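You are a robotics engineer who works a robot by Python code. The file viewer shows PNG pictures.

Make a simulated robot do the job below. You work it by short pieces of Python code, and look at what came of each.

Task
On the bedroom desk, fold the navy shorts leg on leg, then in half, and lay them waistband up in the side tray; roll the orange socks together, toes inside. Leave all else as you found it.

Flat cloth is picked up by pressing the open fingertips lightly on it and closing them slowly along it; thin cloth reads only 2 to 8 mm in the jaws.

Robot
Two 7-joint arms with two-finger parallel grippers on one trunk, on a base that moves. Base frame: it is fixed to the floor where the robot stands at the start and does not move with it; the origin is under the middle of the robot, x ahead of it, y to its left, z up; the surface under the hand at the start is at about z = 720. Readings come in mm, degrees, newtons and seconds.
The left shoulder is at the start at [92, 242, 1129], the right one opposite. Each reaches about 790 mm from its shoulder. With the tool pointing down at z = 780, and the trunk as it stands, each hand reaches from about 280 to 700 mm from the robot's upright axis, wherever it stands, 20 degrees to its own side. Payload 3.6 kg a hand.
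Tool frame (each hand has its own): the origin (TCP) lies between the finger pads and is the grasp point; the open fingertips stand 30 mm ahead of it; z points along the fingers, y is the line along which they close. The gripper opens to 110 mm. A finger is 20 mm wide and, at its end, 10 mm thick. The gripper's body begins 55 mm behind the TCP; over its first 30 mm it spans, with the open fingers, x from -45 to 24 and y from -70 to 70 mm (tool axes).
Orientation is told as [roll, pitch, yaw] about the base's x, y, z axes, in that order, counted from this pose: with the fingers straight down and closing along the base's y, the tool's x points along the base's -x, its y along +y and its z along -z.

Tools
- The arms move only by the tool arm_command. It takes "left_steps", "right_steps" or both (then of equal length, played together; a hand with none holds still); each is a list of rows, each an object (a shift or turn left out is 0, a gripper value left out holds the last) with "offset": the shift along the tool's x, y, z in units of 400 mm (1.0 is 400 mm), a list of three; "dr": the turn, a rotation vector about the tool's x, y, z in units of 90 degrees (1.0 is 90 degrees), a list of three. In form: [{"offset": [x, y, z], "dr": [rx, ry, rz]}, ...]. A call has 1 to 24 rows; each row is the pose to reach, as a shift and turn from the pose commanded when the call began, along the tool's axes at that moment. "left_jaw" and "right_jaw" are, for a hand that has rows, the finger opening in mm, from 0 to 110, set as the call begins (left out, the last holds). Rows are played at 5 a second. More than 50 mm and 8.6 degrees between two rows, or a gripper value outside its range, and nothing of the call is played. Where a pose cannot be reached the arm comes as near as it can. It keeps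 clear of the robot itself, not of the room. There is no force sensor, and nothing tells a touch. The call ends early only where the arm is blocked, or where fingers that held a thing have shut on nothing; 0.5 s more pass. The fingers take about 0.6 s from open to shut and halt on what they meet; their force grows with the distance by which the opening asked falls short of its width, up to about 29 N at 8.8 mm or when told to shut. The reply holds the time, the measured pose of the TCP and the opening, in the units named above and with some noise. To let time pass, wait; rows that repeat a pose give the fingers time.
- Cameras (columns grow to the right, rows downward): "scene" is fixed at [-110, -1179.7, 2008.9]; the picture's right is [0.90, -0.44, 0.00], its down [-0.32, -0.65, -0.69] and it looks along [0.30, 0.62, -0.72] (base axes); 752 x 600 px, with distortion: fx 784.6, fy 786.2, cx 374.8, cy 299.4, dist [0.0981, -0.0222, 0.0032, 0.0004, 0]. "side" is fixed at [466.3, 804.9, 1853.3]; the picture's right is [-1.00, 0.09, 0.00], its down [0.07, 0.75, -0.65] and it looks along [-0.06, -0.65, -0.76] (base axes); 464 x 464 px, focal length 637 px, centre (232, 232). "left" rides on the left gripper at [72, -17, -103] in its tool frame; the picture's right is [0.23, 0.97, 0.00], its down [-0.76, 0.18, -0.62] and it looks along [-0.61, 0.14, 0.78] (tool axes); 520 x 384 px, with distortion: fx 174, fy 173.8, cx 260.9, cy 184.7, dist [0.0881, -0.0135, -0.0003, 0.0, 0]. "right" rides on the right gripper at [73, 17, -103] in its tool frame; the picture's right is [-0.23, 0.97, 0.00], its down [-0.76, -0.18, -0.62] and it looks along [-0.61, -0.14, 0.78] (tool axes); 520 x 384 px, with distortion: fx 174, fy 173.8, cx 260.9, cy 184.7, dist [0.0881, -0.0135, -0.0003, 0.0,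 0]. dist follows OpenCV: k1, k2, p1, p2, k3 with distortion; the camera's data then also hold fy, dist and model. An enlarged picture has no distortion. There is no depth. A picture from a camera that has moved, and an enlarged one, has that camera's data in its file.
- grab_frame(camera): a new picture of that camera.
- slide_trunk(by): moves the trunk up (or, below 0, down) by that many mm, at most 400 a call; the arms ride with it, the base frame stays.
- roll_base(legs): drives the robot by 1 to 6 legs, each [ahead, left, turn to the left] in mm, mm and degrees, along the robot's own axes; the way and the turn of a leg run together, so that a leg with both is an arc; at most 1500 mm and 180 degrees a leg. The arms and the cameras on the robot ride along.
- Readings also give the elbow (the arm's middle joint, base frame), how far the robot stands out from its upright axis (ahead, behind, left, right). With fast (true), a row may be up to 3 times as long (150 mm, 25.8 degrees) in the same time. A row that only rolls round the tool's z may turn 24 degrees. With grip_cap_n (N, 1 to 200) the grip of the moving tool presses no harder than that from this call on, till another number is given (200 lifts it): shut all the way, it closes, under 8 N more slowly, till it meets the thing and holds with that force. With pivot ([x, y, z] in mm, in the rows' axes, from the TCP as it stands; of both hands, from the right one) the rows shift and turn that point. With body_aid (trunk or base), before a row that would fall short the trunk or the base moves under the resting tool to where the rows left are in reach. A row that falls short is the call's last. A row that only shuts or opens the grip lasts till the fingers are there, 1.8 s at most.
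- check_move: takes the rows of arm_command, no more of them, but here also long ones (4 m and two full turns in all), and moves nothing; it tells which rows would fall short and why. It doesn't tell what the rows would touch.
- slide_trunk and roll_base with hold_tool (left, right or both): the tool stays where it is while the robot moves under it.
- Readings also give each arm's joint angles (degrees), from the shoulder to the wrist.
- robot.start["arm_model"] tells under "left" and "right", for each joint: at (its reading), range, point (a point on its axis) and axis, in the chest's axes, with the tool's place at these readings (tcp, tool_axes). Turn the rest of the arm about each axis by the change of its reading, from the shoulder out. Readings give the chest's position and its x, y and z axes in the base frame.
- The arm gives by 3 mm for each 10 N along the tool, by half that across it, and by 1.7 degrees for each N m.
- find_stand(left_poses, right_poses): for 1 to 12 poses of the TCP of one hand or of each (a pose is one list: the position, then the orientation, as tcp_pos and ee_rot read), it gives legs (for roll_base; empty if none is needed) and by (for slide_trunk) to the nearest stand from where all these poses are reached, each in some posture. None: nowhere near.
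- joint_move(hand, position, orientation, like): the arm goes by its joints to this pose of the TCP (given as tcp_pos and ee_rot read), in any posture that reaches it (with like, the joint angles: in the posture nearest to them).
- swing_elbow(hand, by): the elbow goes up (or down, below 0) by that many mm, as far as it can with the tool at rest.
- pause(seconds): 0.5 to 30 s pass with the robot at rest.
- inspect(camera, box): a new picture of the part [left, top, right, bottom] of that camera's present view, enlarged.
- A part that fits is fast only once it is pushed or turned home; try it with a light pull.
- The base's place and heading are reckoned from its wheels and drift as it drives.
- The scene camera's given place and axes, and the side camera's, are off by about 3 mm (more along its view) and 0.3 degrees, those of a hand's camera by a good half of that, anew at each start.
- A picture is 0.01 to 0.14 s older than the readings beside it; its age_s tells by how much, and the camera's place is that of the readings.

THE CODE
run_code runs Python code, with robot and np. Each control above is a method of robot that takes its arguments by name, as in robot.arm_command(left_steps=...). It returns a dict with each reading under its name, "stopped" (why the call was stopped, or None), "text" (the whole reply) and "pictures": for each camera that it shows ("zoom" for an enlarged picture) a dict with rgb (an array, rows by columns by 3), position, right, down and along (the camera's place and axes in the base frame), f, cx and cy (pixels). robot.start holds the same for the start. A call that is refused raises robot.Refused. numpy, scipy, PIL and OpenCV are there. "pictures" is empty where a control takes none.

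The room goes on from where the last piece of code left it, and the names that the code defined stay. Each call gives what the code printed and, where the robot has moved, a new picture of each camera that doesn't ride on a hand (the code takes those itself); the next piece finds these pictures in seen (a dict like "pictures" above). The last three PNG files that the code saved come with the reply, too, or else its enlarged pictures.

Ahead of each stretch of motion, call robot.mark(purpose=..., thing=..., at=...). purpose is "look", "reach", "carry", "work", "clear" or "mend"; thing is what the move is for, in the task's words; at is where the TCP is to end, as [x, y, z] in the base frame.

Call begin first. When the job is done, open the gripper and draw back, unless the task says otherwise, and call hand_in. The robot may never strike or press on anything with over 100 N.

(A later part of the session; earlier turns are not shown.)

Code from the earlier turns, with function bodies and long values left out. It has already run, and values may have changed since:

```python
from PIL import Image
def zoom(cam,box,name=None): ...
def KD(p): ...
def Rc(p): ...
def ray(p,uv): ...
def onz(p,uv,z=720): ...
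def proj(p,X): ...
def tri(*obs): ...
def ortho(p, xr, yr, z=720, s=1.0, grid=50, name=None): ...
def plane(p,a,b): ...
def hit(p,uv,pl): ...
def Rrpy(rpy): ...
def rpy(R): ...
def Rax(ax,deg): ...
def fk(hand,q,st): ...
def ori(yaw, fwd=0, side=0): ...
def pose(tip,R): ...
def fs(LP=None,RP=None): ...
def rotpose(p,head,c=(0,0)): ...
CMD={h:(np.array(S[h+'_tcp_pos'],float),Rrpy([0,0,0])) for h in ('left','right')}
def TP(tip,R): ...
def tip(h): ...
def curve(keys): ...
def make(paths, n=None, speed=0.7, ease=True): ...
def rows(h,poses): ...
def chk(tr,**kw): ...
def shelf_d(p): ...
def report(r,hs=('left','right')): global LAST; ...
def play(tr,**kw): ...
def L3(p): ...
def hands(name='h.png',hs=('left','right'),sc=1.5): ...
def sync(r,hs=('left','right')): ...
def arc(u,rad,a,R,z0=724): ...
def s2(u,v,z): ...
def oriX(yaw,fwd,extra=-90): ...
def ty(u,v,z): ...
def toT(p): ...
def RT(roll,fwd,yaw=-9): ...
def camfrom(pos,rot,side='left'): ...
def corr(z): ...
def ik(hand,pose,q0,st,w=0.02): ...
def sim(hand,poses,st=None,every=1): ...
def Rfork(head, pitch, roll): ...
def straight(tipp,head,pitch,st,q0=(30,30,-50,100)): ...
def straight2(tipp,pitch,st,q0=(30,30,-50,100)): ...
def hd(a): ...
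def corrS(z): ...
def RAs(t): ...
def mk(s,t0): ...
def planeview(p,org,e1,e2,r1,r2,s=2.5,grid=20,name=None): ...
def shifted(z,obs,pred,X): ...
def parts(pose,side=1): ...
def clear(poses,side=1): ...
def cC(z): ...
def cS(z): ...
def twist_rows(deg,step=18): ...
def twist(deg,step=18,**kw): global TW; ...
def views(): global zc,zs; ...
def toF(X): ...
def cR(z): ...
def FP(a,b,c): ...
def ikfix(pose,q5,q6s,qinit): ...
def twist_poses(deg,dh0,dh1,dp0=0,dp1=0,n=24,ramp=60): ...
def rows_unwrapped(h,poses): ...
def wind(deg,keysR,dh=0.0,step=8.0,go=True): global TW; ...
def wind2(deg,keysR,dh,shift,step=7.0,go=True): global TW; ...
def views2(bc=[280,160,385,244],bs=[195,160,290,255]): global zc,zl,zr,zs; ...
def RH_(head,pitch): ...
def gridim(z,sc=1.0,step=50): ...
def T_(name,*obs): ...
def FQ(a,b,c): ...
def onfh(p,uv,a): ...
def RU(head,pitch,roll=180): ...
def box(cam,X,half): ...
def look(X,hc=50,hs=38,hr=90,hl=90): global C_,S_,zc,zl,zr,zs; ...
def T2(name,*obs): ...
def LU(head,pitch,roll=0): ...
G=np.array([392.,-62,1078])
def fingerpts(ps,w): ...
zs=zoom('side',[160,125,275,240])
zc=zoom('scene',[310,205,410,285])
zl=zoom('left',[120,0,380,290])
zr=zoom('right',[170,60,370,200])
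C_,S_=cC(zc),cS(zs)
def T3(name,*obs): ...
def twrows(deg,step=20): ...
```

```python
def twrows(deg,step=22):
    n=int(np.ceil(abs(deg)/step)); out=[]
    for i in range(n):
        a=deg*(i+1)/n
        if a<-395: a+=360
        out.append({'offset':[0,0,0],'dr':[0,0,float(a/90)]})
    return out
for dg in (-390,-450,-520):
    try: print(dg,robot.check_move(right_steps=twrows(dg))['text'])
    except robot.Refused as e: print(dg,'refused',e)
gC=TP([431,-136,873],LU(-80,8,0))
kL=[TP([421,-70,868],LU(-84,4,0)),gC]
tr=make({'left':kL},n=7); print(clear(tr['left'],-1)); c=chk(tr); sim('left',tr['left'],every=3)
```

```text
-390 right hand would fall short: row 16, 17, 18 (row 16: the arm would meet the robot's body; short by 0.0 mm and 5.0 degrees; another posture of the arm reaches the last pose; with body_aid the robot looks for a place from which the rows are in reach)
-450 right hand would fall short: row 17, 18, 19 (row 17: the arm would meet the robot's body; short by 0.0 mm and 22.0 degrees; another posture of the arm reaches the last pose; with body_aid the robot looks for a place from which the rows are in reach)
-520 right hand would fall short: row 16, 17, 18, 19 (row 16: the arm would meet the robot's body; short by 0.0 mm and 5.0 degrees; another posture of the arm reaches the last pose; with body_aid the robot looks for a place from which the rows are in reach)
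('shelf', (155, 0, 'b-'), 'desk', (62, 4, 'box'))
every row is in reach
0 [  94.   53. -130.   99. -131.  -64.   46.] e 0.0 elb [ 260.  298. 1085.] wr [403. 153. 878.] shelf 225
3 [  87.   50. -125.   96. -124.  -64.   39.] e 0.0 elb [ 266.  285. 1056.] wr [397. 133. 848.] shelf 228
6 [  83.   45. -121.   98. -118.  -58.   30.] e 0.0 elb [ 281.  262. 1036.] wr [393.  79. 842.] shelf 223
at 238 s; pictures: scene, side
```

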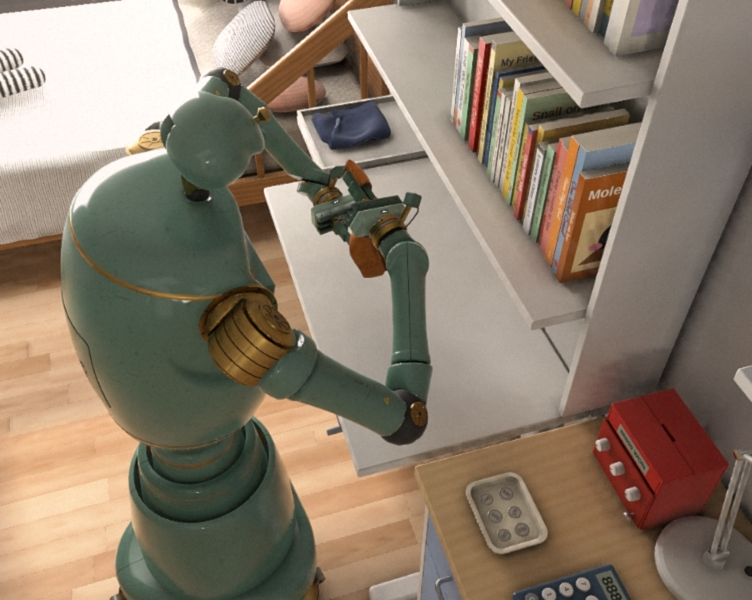

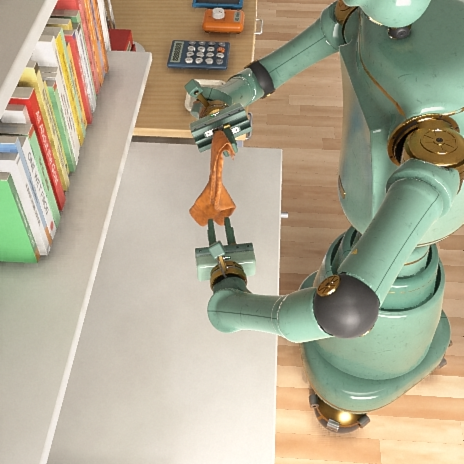

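```python
gC=TP([428,-136,873],LU(-80,8,0))
kL=[TP([419,-70,872],LU(-84,4,0)),gC]
tr=make({'left':kL},n=8); c=chk(tr)
robot.mark(purpose='reach',thing='orange socks: cuffs',at=L3(gC[0]))
r=play(tr,left_jaw=102,grip_cap_n=200)
look([425,-110,880],hc=55,hs=50,hr=100,hl=130)
```

```text
every row is in reach
left tcp [ 422.1 -105.9  869. ] rot [177.2, 82.2, -82.9] tip [ 427.2 -135.2  873.1] err [-0.7  0.8  0.2] [ 0.1  0.4 -0.1] w 102.4 elb [278.9, 265.0, 1036.0] q [82.2, 45.5, -120.1, 98.7, -119.0, -57.1, 30.1]
t 240.3 base [-30.0, -184.2, 0.2] chest [43.4, -182.4, 1132.1]
["left joints allow a turn about the tool's z of: [230.0, -140.0]"]
at 240 s; pictures: scene, side, z2.png, zs.png, zl.png
```

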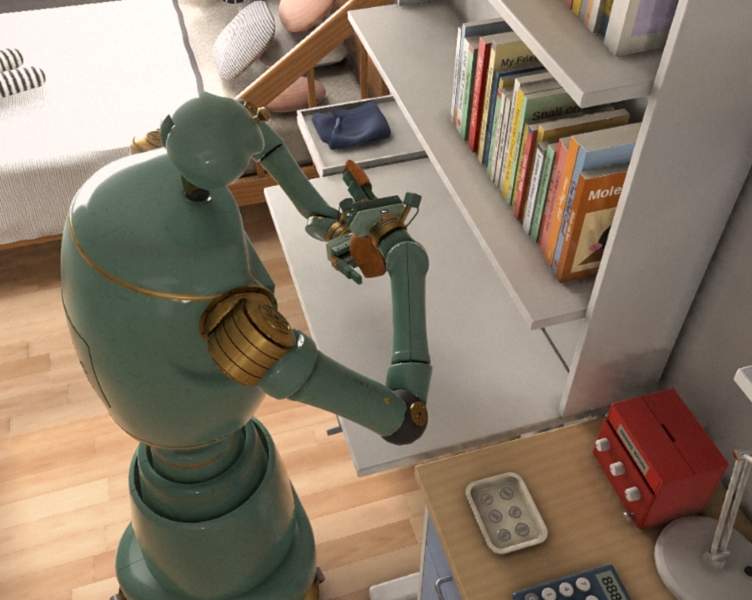

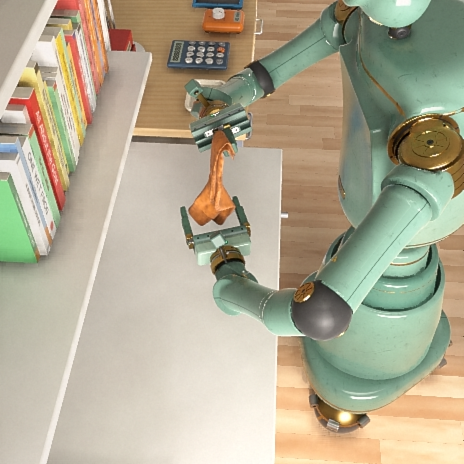

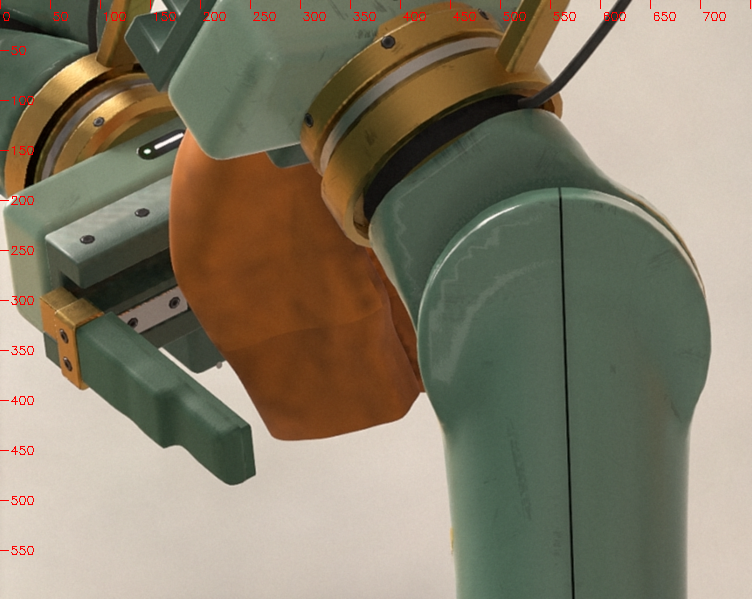

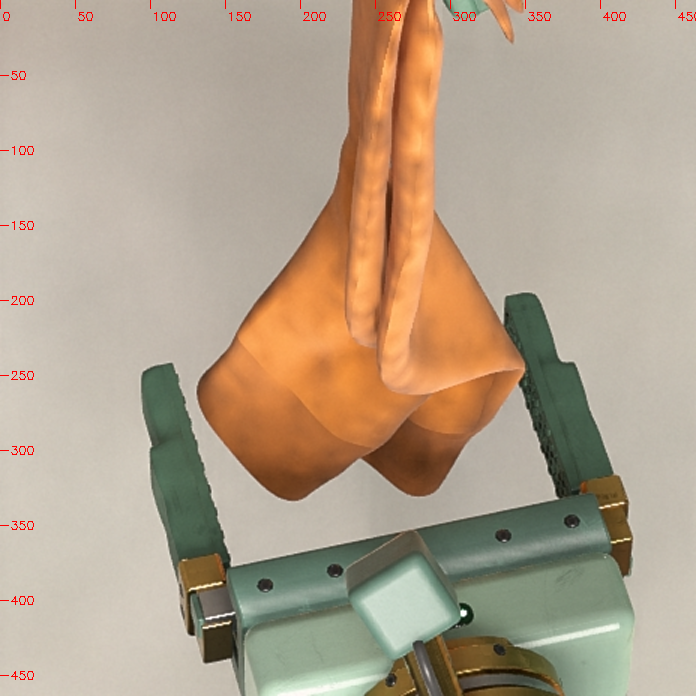

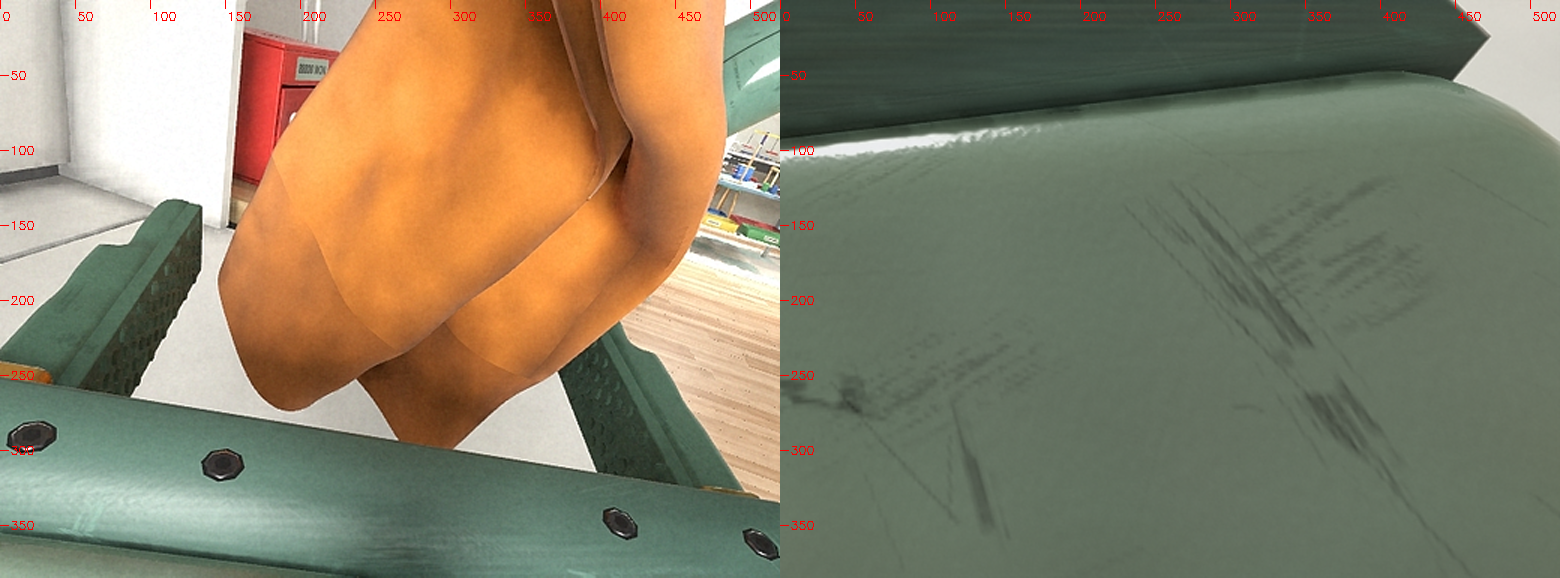

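```python
gC2=TP([444,-138,873],LU(-60,9,0))
tr=make({'left':[gC2]},n=7); tr['left']+=[gC2]
robot.mark(purpose='work',thing='orange socks: grip both cuffs',at=L3(gC2[0]))
r=play(tr,left_jaw=0,grip_cap_n=14)
if r['left_gripper_width']>8: r=play({'left':[gC2]},left_jaw=0)
look([425,-110,900],hc=55,hs=55,hr=100,hl=130)
```

```text
left tcp [ 429.  -110.9  867.9] rot [178.4, 81.2, -61.7] tip [ 443.8 -136.6  872.5] err [-0.2  1.4 -0.4] [ 0.1  0.3 -0.1] w 50.9 elb [242.2, 276.8, 995.3] q [67.5, 49.1, -106.0, 108.5, -96.9, -46.3, -5.4]
t 242.5 base [-30.0, -184.2, 0.2] chest [43.4, -182.5, 1132.1]
["left joints allow a turn about the tool's z of: [170.0, -170.0]"]
left tcp [ 428.2 -111.9  868.3] rot [177.9, 81.2, -62.3] tip [ 442.9 -137.6  872.9] err [-1.   0.4 -0. ] [ 0.   0.4 -0.2] w 31.0 elb [242.2, 276.8, 995.3] q [67.4, 49.0, -105.9, 108.7, -96.7, -46.2, -5.7]
t 243.3 base [-30.0, -184.2, 0.2] chest [43.4, -182.5, 1132.1]
["left joints allow a turn about the tool's z of: [170.0, -170.0]"]
at 244 s; pictures: scene, side, z2.png, zs.png, zl.png
```

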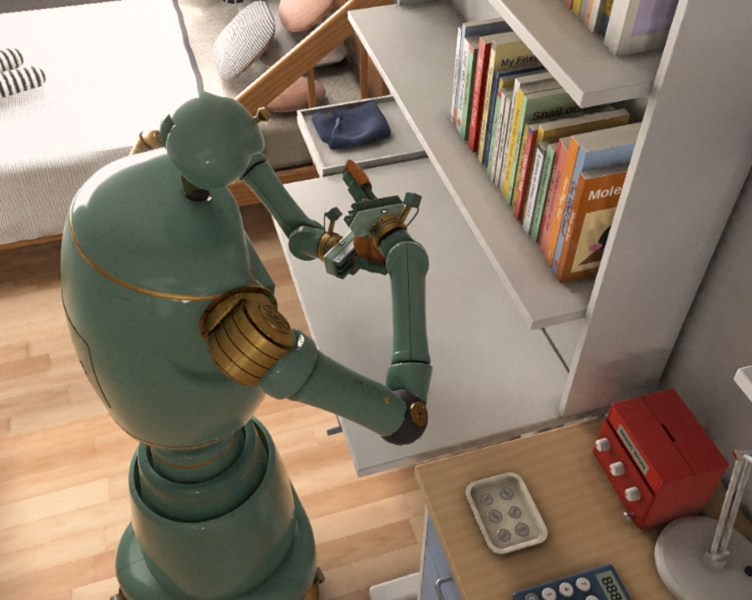

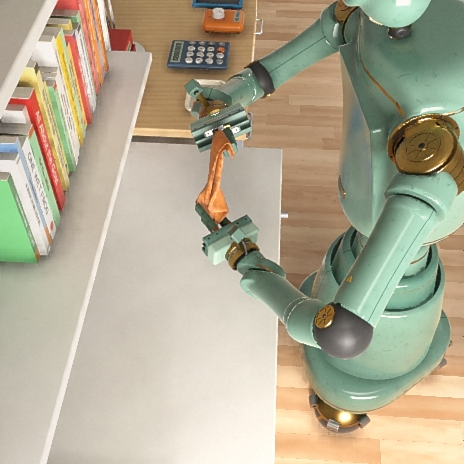

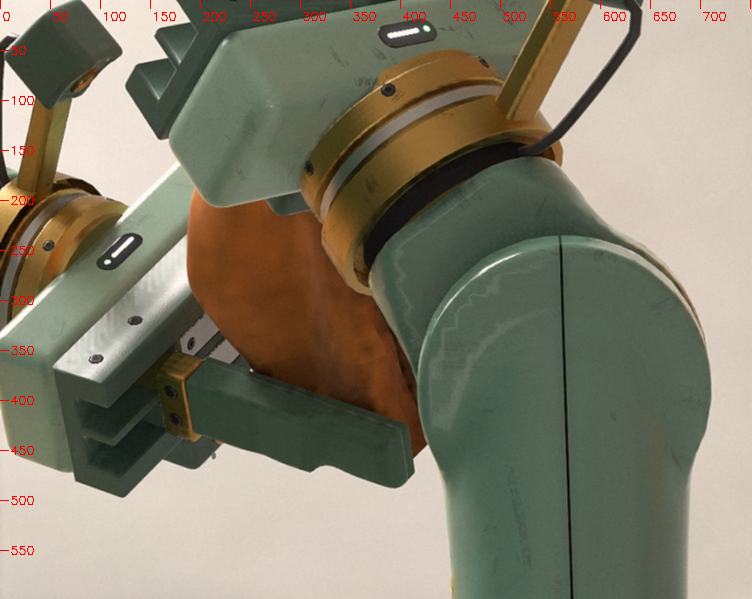

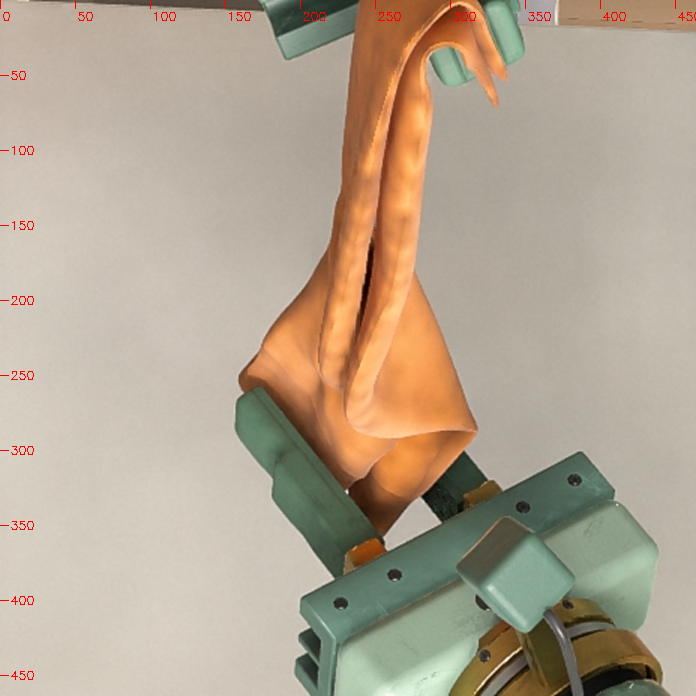

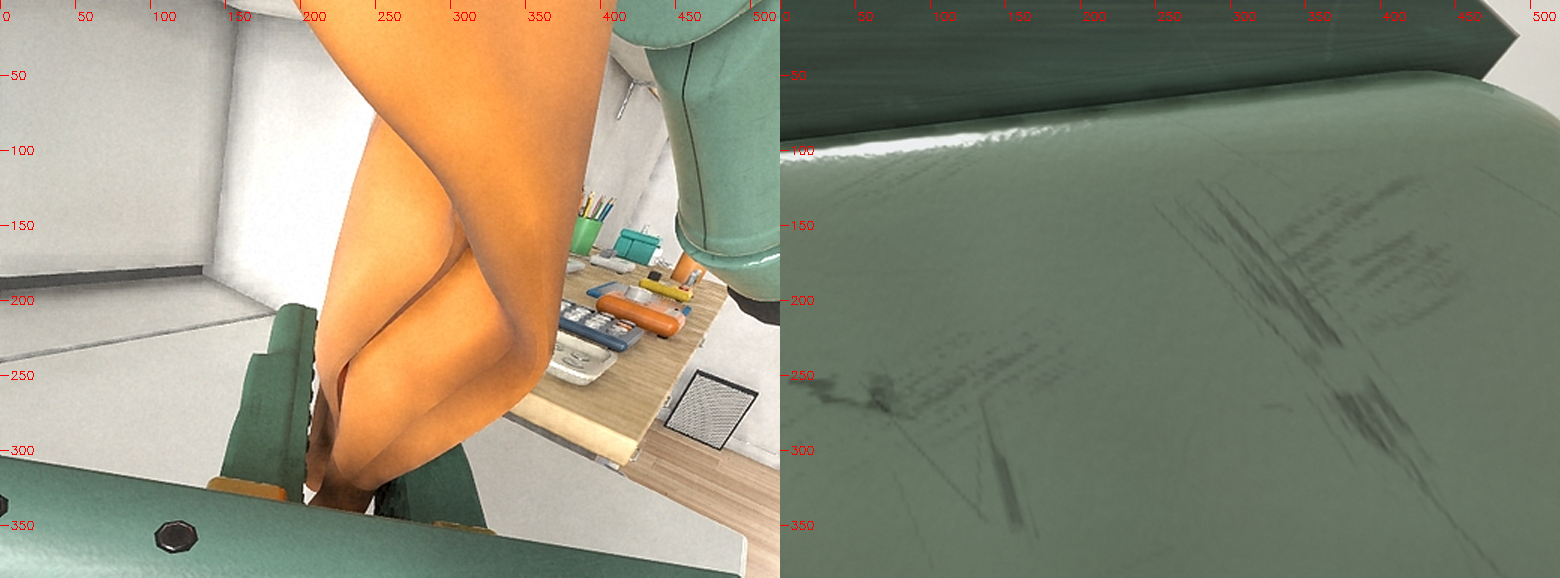

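```python
def axis_frame(head,pitch):
    R=Rfork(head,pitch,0); t=R[:,2]; up=R[:,0]; n=np.cross(t,up); return t,up,n   # n: far side
def holder(Gp,head,pitch,L,rad,ax=-38,dh=0,dp=0):
    t,up,n=axis_frame(head,pitch)
    return TP(Gp+ax*t+rad*n-(L+10)*up,LU(head-180+dh,-pitch+dp,0))
print(axis_frame(95,16))
h0=holder(G,95,16,191,19); print(h0[0]+30*h0[1][:,2])
tr=make({'left':[h0]},n=8); tr['left']=[CMD['left']]*3+tr['left']; print(clear(tr['left'],-1)); c=chk(tr)
robot.mark(purpose='work',thing='orange socks: straighten the pair',at=L3(h0[0]))
r=play(tr); report(r,('right',))
look([405,-55,975],hc=75,hs=62,hr=100,hl=200)
```

```text
(array([-0.08377948,  0.9576038 ,  0.27563736]), array([ 0.02402338, -0.27458847,  0.9612617 ]), array([ 9.96194698e-01,  8.71557427e-02, -3.46944695e-18]))
[409.28262032 -41.54070251 874.3121796 ]
('shelf', (153, 10, 'b-'), 'desk', (61, 2, 'box'))
every row is in reach
left tcp [406.1 -11.2 882.2] rot [-0.1, 74.1, 95.0] tip [408.7 -39.9 874. ] err [-0.7  1.6 -0.4] [-0.1 -0.   0.1] w 4.2 elb [243.0, 314.1, 1138.0] q [112.1, 57.7, -143.6, 108.8, -143.4, -45.7, 49.4]
t 246.9 base [-30.0, -184.2, 0.2] chest [43.4, -182.3, 1132.1]
["left joints allow a turn about the tool's z of: [230.0, -120.0]"]
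right tcp [ 394.   -90.3 1070.4] rot [-135.0, 67.0, 142.7] tip [ 391.3  -61.6 1078.7] err [-0.5  0.4  0.7] [ 0.1 -0.3  0.2] w 3.8 elb [275.0, -505.1, 912.1] q [52.5, 19.4, -52.2, 109.5, 135.0, -34.9, 138.9]
t 246.9 base [-30.0, -184.2, 0.2] chest [43.4, -182.3, 1132.1]
at 247 s; pictures: scene, side, z2.png, zs.png, zl.png
```

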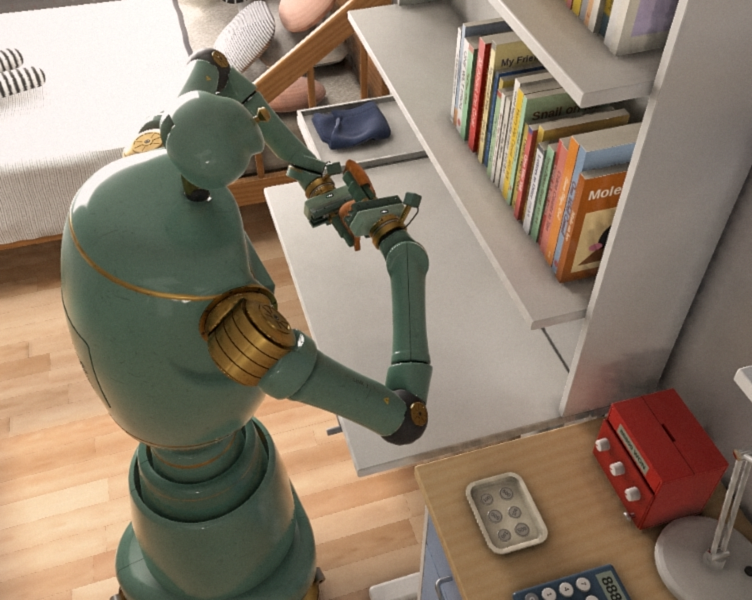

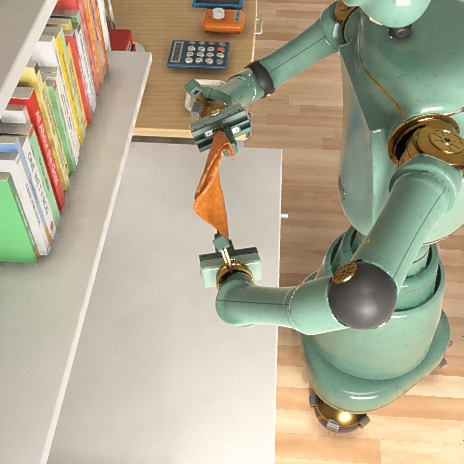

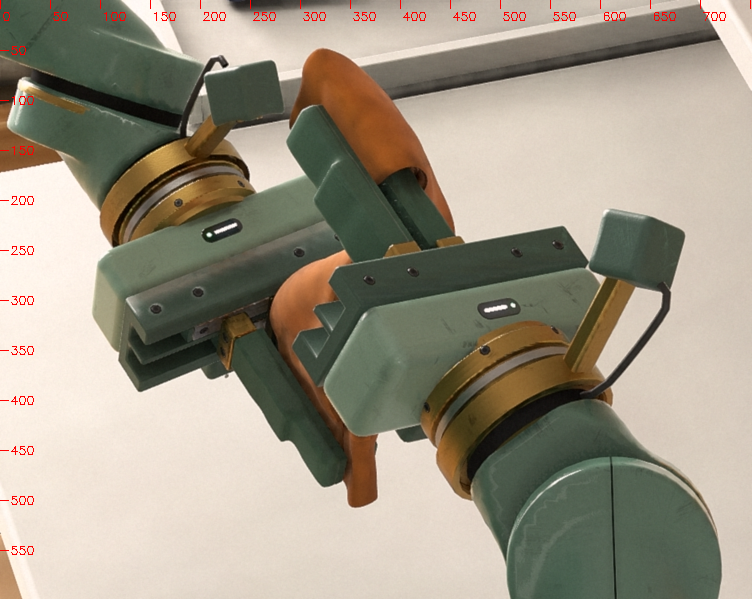

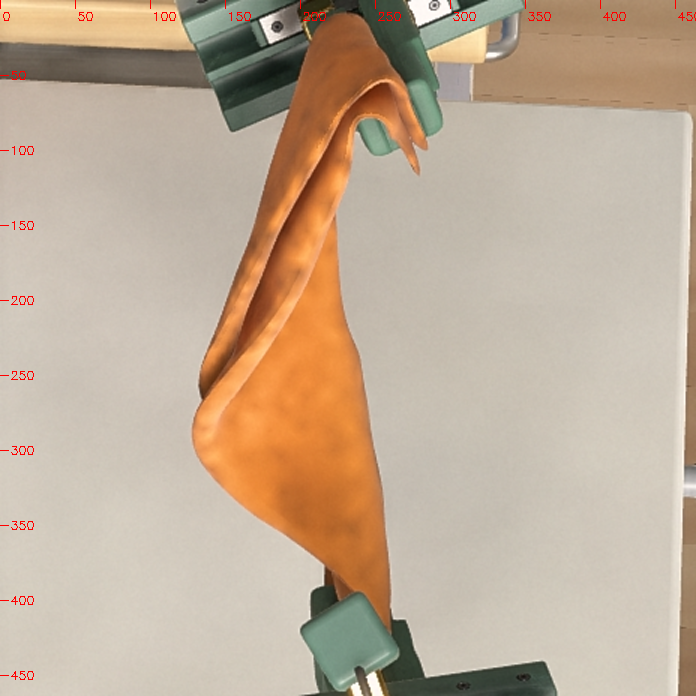

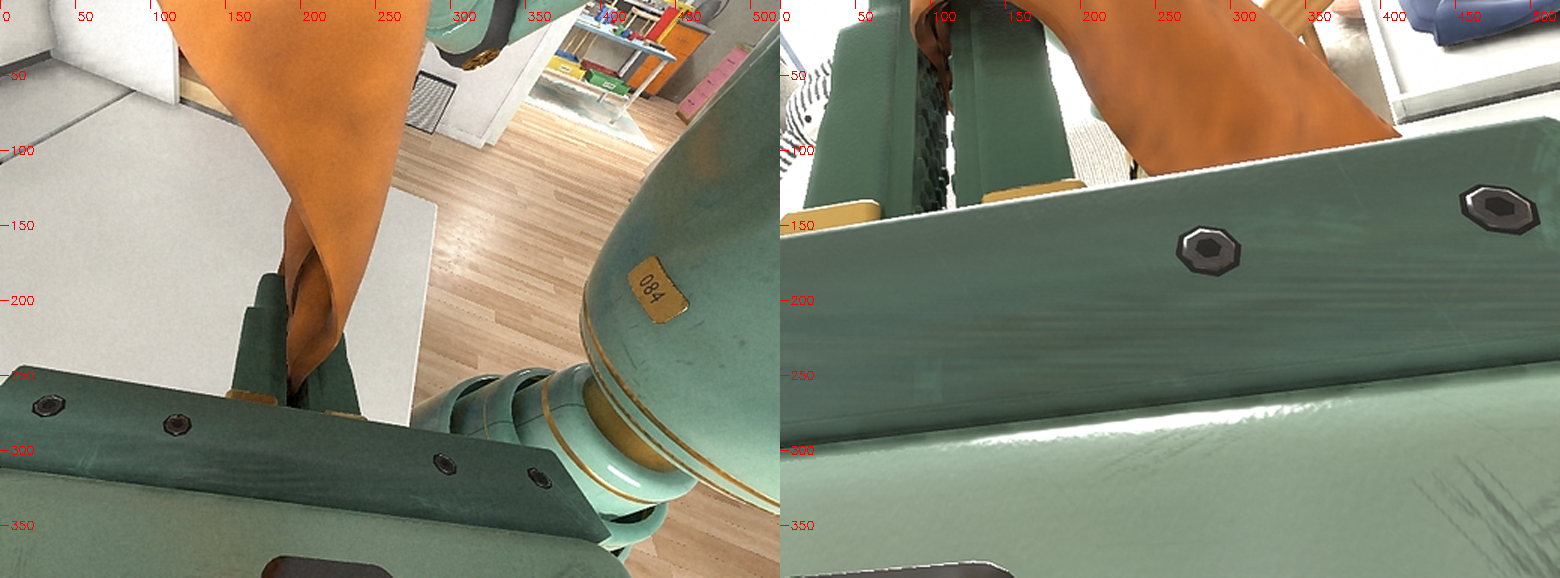

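```python
WS=dict(G=G.copy(),head=95.,pitch=16.,roll=197.,L=191.,tw=0.,ax=-38.,dh=0.,dp=0.)
def hsup(roll,tw):
    a=np.radians(roll); h=14.5*abs(np.cos(a))+10.3*abs(np.sin(a))-1+4
    return h+5*np.clip((tw-170)/50,0,1)+5*np.clip((tw-530)/50,0,1)
def windplan(W,deg,n=None,dL=0,**to):
    n=n or int(np.ceil(deg/7.0*1.08)); x=np.arange(1,n+1)/n; s=0.8*x+0.2*(3*x**2-2*x**3)
    Rs=[];Ls=[]
    for k in s:
        w={key:(W[key]+(np.asarray(to[key])-W[key])*k if key in to else W[key]) for key in W}
        tt=np.linspace(0,deg*k,60); take=np.trapezoid([hsup(W['roll']-a,W['tw']+a) for a in tt],np.radians(tt)) if hasattr(np,'trapezoid') else np.trapz([hsup(W['roll']-a,W['tw']+a) for a in tt],np.radians(tt))
        w['roll']=W['roll']-deg*k; w['tw']=W['tw']+deg*k; w['L']=W['L']-take+dL*k
        rad=19+7*np.clip((w['tw']-150)/150,0,1)
        Rs.append(TP(w['G'],RU(w['head'],w['pitch'],w['roll']))); Ls.append(holder(w['G'],w['head'],w['pitch'],w['L'],rad,w['ax'],w['dh'],w['dp']))
    return {'left':Ls,'right':Rs},w
t1,W1_=windplan(WS,150,head=82,pitch=12,G=[386,-66,1070])
t2,W2_=windplan(W1_,150,head=60,pitch=8,G=[380,-76,1055],dh=8)
t3,W3_=windplan(W2_,140,head=48,pitch=8,G=[378,-84,1045],dh=12)
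for t_,w_ in ((t1,W1_),(t2,W2_),(t3,W3_)): print(len(t_['left']),{k:np.round(v,1) for k,v in w_.items()},clear(t_['right']),clear(t_['left'],-1))
sim('right',t1['right']+t2['right']+t3['right'],every=5); sim('left',t1['left']+t2['left']+t3['left'],every=10)
c=chk(t1)
```

```text
24 {'G': array([ 386.,  -66., 1070.]), 'head': np.float64(82.0), 'pitch': np.float64(12.0), 'roll': np.float64(47.0), 'L': np.float64(142.7), 'tw': np.float64(150.0), 'ax': np.float64(-38.0), 'dh': np.float64(0.0), 'dp': np.float64(0.0)} ('shelf', (101, 0, 'wrist'), 'desk', (246, 1, 'wrist')) ('shelf', (118, 23, 'b-'), 'desk', (114, 0, 'box'))
24 {'G': array([ 380.,  -76., 1055.]), 'head': np.float64(60.0), 'pitch': np.float64(8.0), 'roll': np.float64(-103.0), 'L': np.float64(84.4), 'tw': np.float64(300.0), 'ax': np.float64(-38.0), 'dh': np.float64(8.0), 'dp': np.float64(0.0)} ('shelf', (136, 4, 'b-'), 'desk', (207, 9, 'cam')) ('shelf', (93, 23, 'b-'), 'desk', (144, 0, 'box'))
22 {'G': array([ 378.,  -84., 1045.]), 'head': np.float64(48.0), 'pitch': np.float64(8.0), 'roll': np.float64(-243.0), 'L': np.float64(24.1), 'tw': np.float64(440.0), 'ax': np.float64(-38.0), 'dh': np.float64(12.0), 'dp': np.float64(0.0)} ('shelf', (163, 0, 'cam'), 'desk', (234, 21, 'b-')) ('shelf', (81, 21, 'wrist'), 'desk', (179, 0, 'box'))
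0 [ 52.  19. -51. 110. 133. -35. 136.] e 0.0 elb [ 272. -504.  909.] wr [ 409. -273. 1018.] shelf 153
5 [ 47.  17. -47. 113. 121. -37. 115.] e 0.0 elb [ 258. -495.  893.] wr [ 398. -275. 1019.] shelf 163
10 [ 43.  15. -43. 115. 109. -39.  91.] e 0.0 elb [ 241. -483.  877.] wr [ 386. -277. 1020.] shelf 175
15 [ 39.  13. -40. 118. 100. -41.  64.] e 0.0 elb [ 227. -473.  865.] wr [ 373. -278. 1022.] shelf 187
20 [ 37.  12. -39. 121.  92. -42.  38.] e 0.0 elb [ 217. -467.  859.] wr [ 362. -279. 1024.] shelf 198
25 [ 35.  11. -40. 123.  84. -42.  16.] e 0.0 elb [ 209. -467.  854.] wr [ 350. -279. 1024.] shelf 210
30 [ 34.  12. -41. 127.  72. -39.  -6.] e 0.0 elb [ 202. -471.  851.] wr [ 332. -278. 1024.] shelf 228
35 [ 34.  14. -44. 130.  55. -37. -27.] e 0.0 elb [ 199. -479.  851.] wr [ 312. -276. 1024.] shelf 248
40 [ 34.  16. -49. 133.  38. -37. -45.] e 0.0 elb [ 201. -486.  854.] wr [ 293. -272. 1024.] shelf 267
45 [ 36.  17. -53. 135.  22. -40. -60.] e 0.0 elb [ 207. -494.  859.] wr [ 277. -267. 1024.] shelf 284
50 [ 40.  20. -59. 136.   9. -43. -73.] e 0.0 elb [ 221. -504.  870.] wr [ 266. -263. 1023.] shelf 295
55 [ 47.  22. -67. 137.  -3. -48. -88.] e 0.0 elb [ 245. -517.  891.] wr [ 257. -259. 1021.] shelf 305
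60 [  56.   24.  -77.  137.  -10.  -56. -106.] e 0.0 elb [ 275. -525.  920.] wr [ 247. -254. 1018.] shelf 316
65 [  65.   24.  -86.  138.  -13.  -67. -126.] e 0.0 elb [ 302. -524.  952.] wr [ 238. -249. 1016.] shelf 325
69 [  71.   23.  -93.  138.  -13.  -75. -140.] e 0.0 elb [ 320. -519.  975.] wr [ 232. -246. 1014.] shelf 332
0 [ 112.   57. -143.  109. -143.  -46.   50.] e 0.0 elb [ 246.  313. 1139.] wr [393. 168. 936.] shelf 238
10 [ 114.   53. -143.  106. -143.  -52.   55.] e 0.0 elb [ 261.  300. 1147.] wr [412. 156. 947.] shelf 217
20 [ 114.   50. -142.  104. -143.  -58.   59.] e 0.0 elb [ 275.  288. 1152.] wr [430. 143. 955.] shelf 197
30 [ 114.   47. -140.  102. -142.  -63.   63.] e 0.0 elb [ 288.  274. 1157.] wr [446. 127. 965.] shelf 178
40 [ 115.   43. -139.  100. -141.  -70.   68.] e 0.0 elb [ 301.  259. 1164.] wr [463. 105. 980.] shelf 158
50 [ 116.   40. -137.   99. -140.  -74.   71.] e 0.0 elb [ 309.  247. 1169.] wr [474.  88. 992.] shelf 145
60 [ 119.   39. -136.   99. -140.  -77.   75.] e 0.0 elb [ 311.  240. 1183.] wr [ 480.   74. 1016.] shelf 137
69 [ 121.   37. -135.   99. -140.  -80.   79.] e 0.0 elb [ 313.  234. 1194.] wr [ 484.   63. 1037.] shelf 131
every row is in reach
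at 247 s; pictures: scene, side
```

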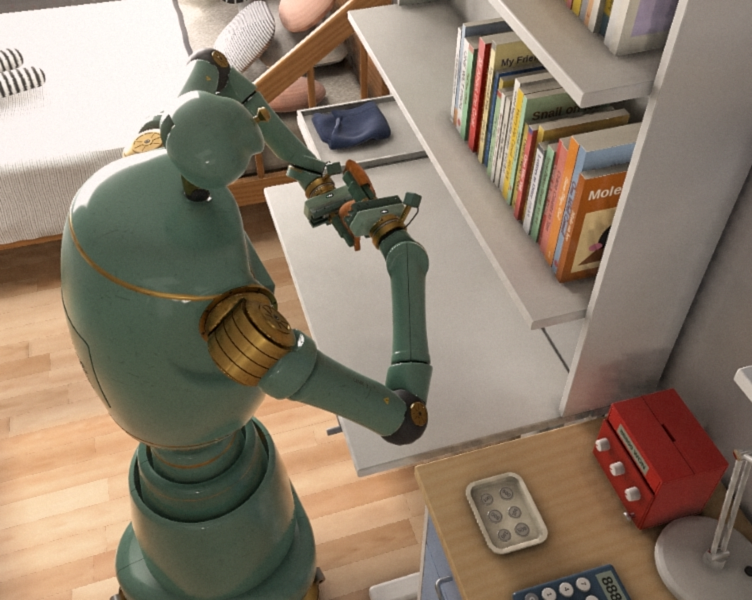

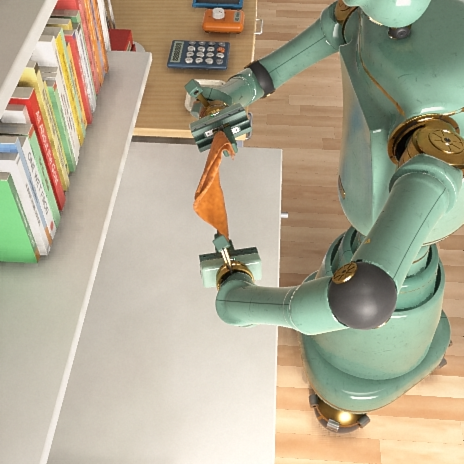

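```python
robot.mark(purpose='work',thing='orange socks: roll them up from the toes',at=L3(t1['right'][-1][0]))
r=play(t1); WS=W1_
def look2():
    global zc,zs,zr,zl,C_,S_
    X=WS['G']; zc=zoom('scene',box('scene',X+[5,0,-35],60)); zs=zoom('side',box('side',X+[10,0,-50],48)); zr=zoom('right',[150,50,390,227]); zl=zoom('left',[110,0,410,222])
    C_,S_=cC(zc),cS(zs)
    Image.fromarray(gridim(zc)).save('z2.png'); Image.fromarray(gridim(zs,1.5)).save('zs.png')
    Image.fromarray(np.hstack([gridim(zl,1.5),gridim(zr,1.5)])).save('zl.png')
look2()
```

```text
left tcp [408.1 -43.8 919.4] rot [0.4, 77.8, 82.4] tip [404.  -72.8 913.1] err [-0.   1.1  0.5] [0.2 0.1 0. ] w 4.2 elb [277.1, 285.0, 1156.0] q [114.5, 49.2, -141.9, 103.6, -142.9, -59.6, 60.2]
right tcp [ 381.1  -94.4 1064.2] rot [106.2, -42.0, -18.9] tip [ 385.1  -65.3 1070.4] err [-0.8  0.7  0.4] [-0.1 -0.1  0.1] w 3.8 elb [211.1, -464.0, 856.1] q [35.7, 10.8, -39.0, 122.0, 88.6, -42.9, 23.9]
t 252.5 base [-30.0, -184.2, 0.2] chest [42.9, -182.6, 1133.2]
["left joints allow a turn about the tool's z of: [240.0, -110.0]", "right joints allow a turn about the tool's z of: [150.0, -360.0]"]
at 253 s; pictures: scene, side, z2.png, zs.png, zl.png
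```

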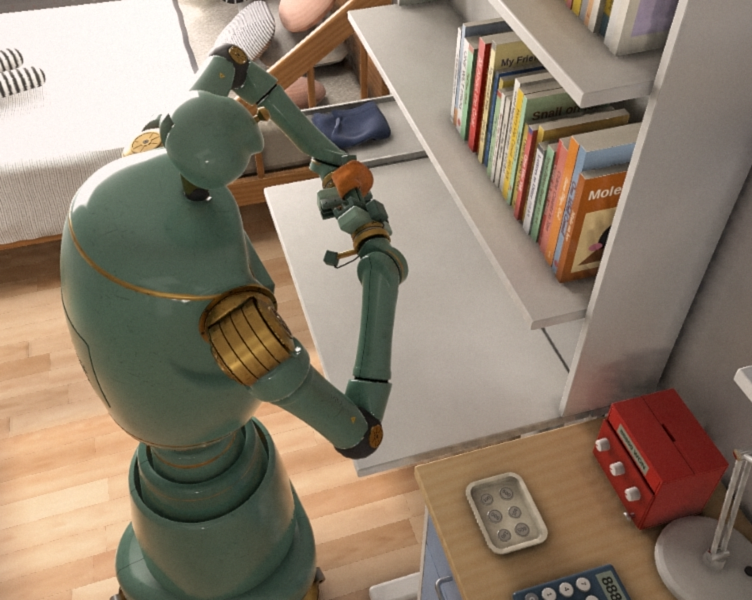

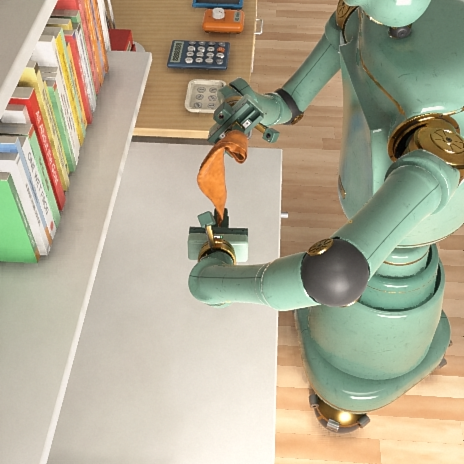

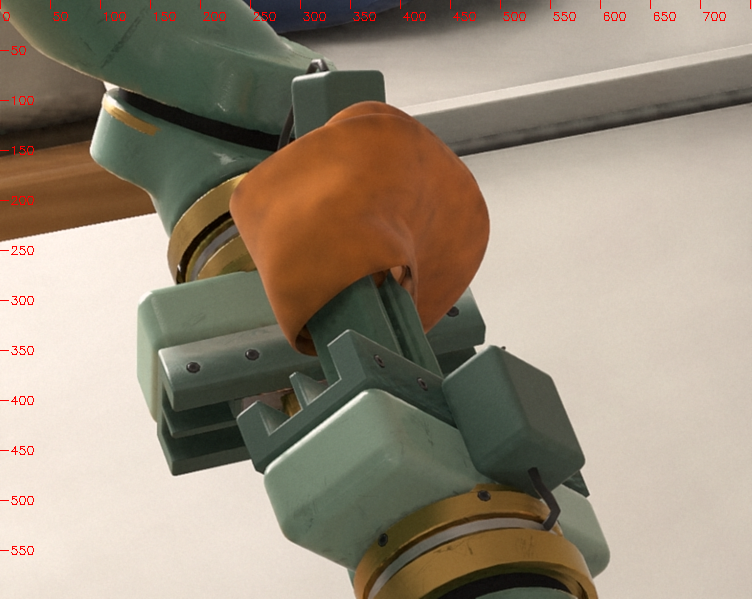

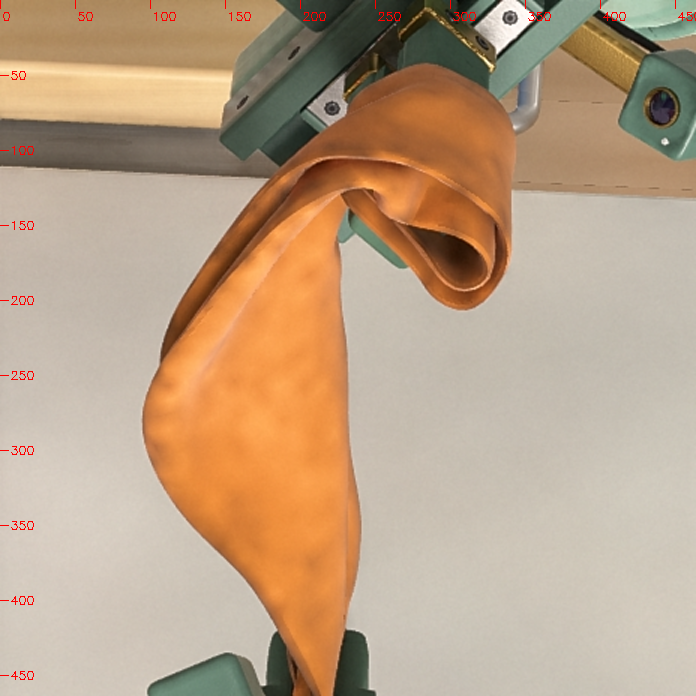

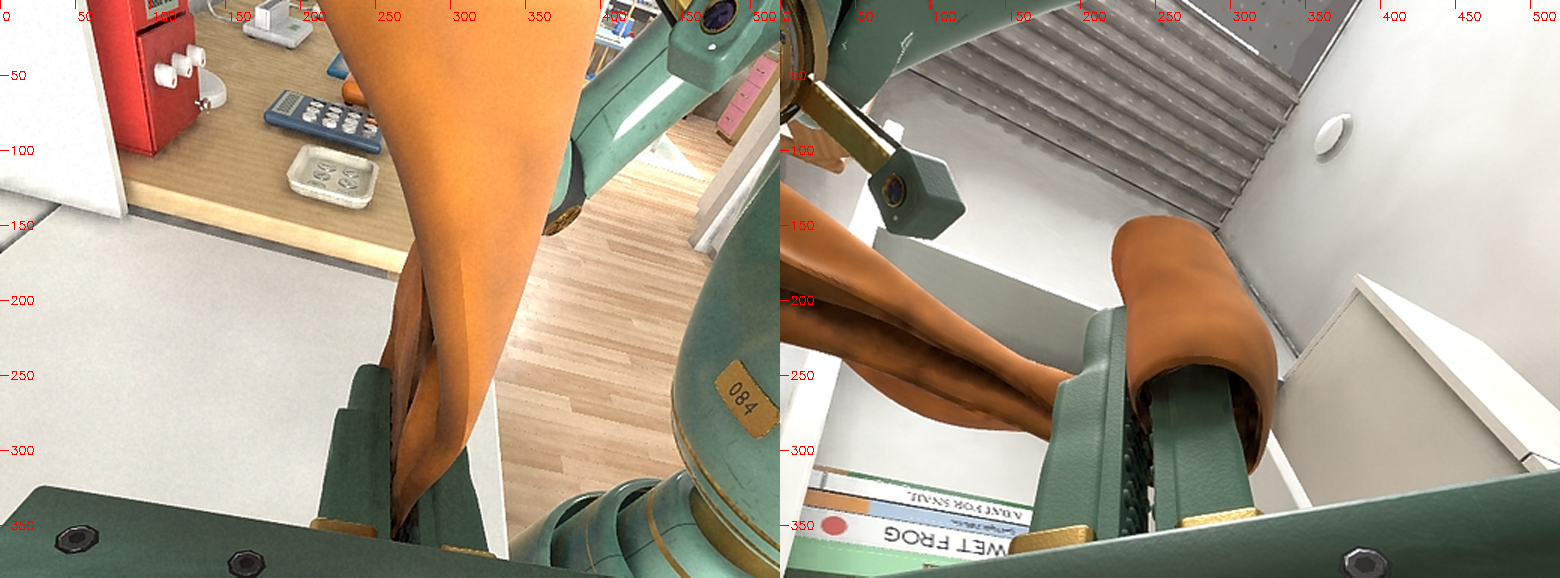

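```python
t2,W2_=windplan(WS,150,dL=4,head=65,pitch=8,G=[388,-76,1055],dh=6)
t3,W3_=windplan(W2_,135,head=55,pitch=6,G=[390,-84,1045],dh=12)
for t_,w_ in ((t2,W2_),(t3,W3_)): print(len(t_['left']),{k:np.round(v,1) for k,v in w_.items()},clear(t_['right']),clear(t_['left'],-1))
sim('right',t2['right']+t3['right'],every=7)
c=chk(t2)
if 'every row' in c['text']:
    robot.mark(purpose='work',thing='orange socks: roll them up from the toes',at=L3(t2['right'][-1][0]))
    r=play(t2); WS=W2_
look2()
```

```text
24 {'G': array([ 388.,  -76., 1055.]), 'head': np.float64(65.0), 'pitch': np.float64(8.0), 'roll': np.float64(-103.0), 'L': np.float64(88.4), 'tw': np.float64(300.0), 'ax': np.float64(-38.0), 'dh': np.float64(6.0), 'dp': np.float64(0.0)} ('shelf', (133, 4, 'b-'), 'desk', (207, 9, 'cam')) ('shelf', (88, 23, 'b-'), 'desk', (144, 0, 'box'))
21 {'G': array([ 390.,  -84., 1045.]), 'head': np.float64(55.0), 'pitch': np.float64(6.0), 'roll': np.float64(-238.0), 'L': np.float64(30.3), 'tw': np.float64(435.0), 'ax': np.float64(-38.0), 'dh': np.float64(12.0), 'dp': np.float64(0.0)} ('shelf', (141, 0, 'cam'), 'desk', (240, 20, 'b-')) ('shelf', (85, 8, 'b-'), 'desk', (175, 0, 'box'))
0 [ 35.  11. -39. 122.  87. -43.  19.] e 0.0 elb [ 209. -464.  855.] wr [ 354. -279. 1024.] shelf 206
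7 [ 34.  12. -41. 126.  74. -39. -14.] e 0.0 elb [ 204. -472.  854.] wr [ 336. -279. 1024.] shelf 223
14 [ 36.  16. -46. 129.  55. -35. -46.] e 0.0 elb [ 208. -489.  860.] wr [ 317. -278. 1024.] shelf 243
21 [ 39.  19. -52. 132.  34. -34. -70.] e 0.0 elb [ 217. -504.  869.] wr [ 300. -274. 1024.] shelf 260
28 [ 44.  23. -59. 133.  16. -36. -89.] e 0.0 elb [ 235. -521.  886.] wr [ 289. -272. 1024.] shelf 272
35 [  54.   27.  -70.  135.   -2.  -42. -112.] e 0.0 elb [ 267. -539.  921.] wr [ 277. -268. 1023.] shelf 283
42 [  66.   28.  -83.  136.  -10.  -54. -136.] e 0.0 elb [ 301. -546.  967.] wr [ 267. -264. 1022.] shelf 294
44 [  70.   28.  -87.  136.  -11.  -57. -143.] e 0.0 elb [ 309. -546.  979.] wr [ 264. -263. 1022.] shelf 297
every row is in reach
left tcp [410.9 -80.  956.6] rot [1.6, 81.9, 72.4] tip [ 401.1 -108.   952.4] err [-0.2  0.6  0.1] [ 0.2  0.2 -0.2] w 4.2 elb [306.1, 251.9, 1164.1] q [114.6, 41.4, -137.3, 98.1, -139.9, -71.8, 69.5]
right tcp [ 374.8 -102.3 1051.3] rot [-98.1, 12.8, 153.4] tip [ 387.3  -75.3 1055.4] err [-0.6  0.6  0.5] [-0.1  0.1  0.2] w 3.8 elb [220.1, -505.0, 870.0] q [39.3, 19.4, -52.8, 132.6, 29.7, -35.6, -75.6]
t 258.5 base [-30.0, -184.2, 0.2] chest [43.1, -182.7, 1132.8]
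["left joints allow a turn about the tool's z of: [260.0, -100.0]", "right joints allow a turn about the tool's z of: [120.0, -250.0]"]
at 259 s; pictures: scene, side, z2.png, zs.png, zl.png
```

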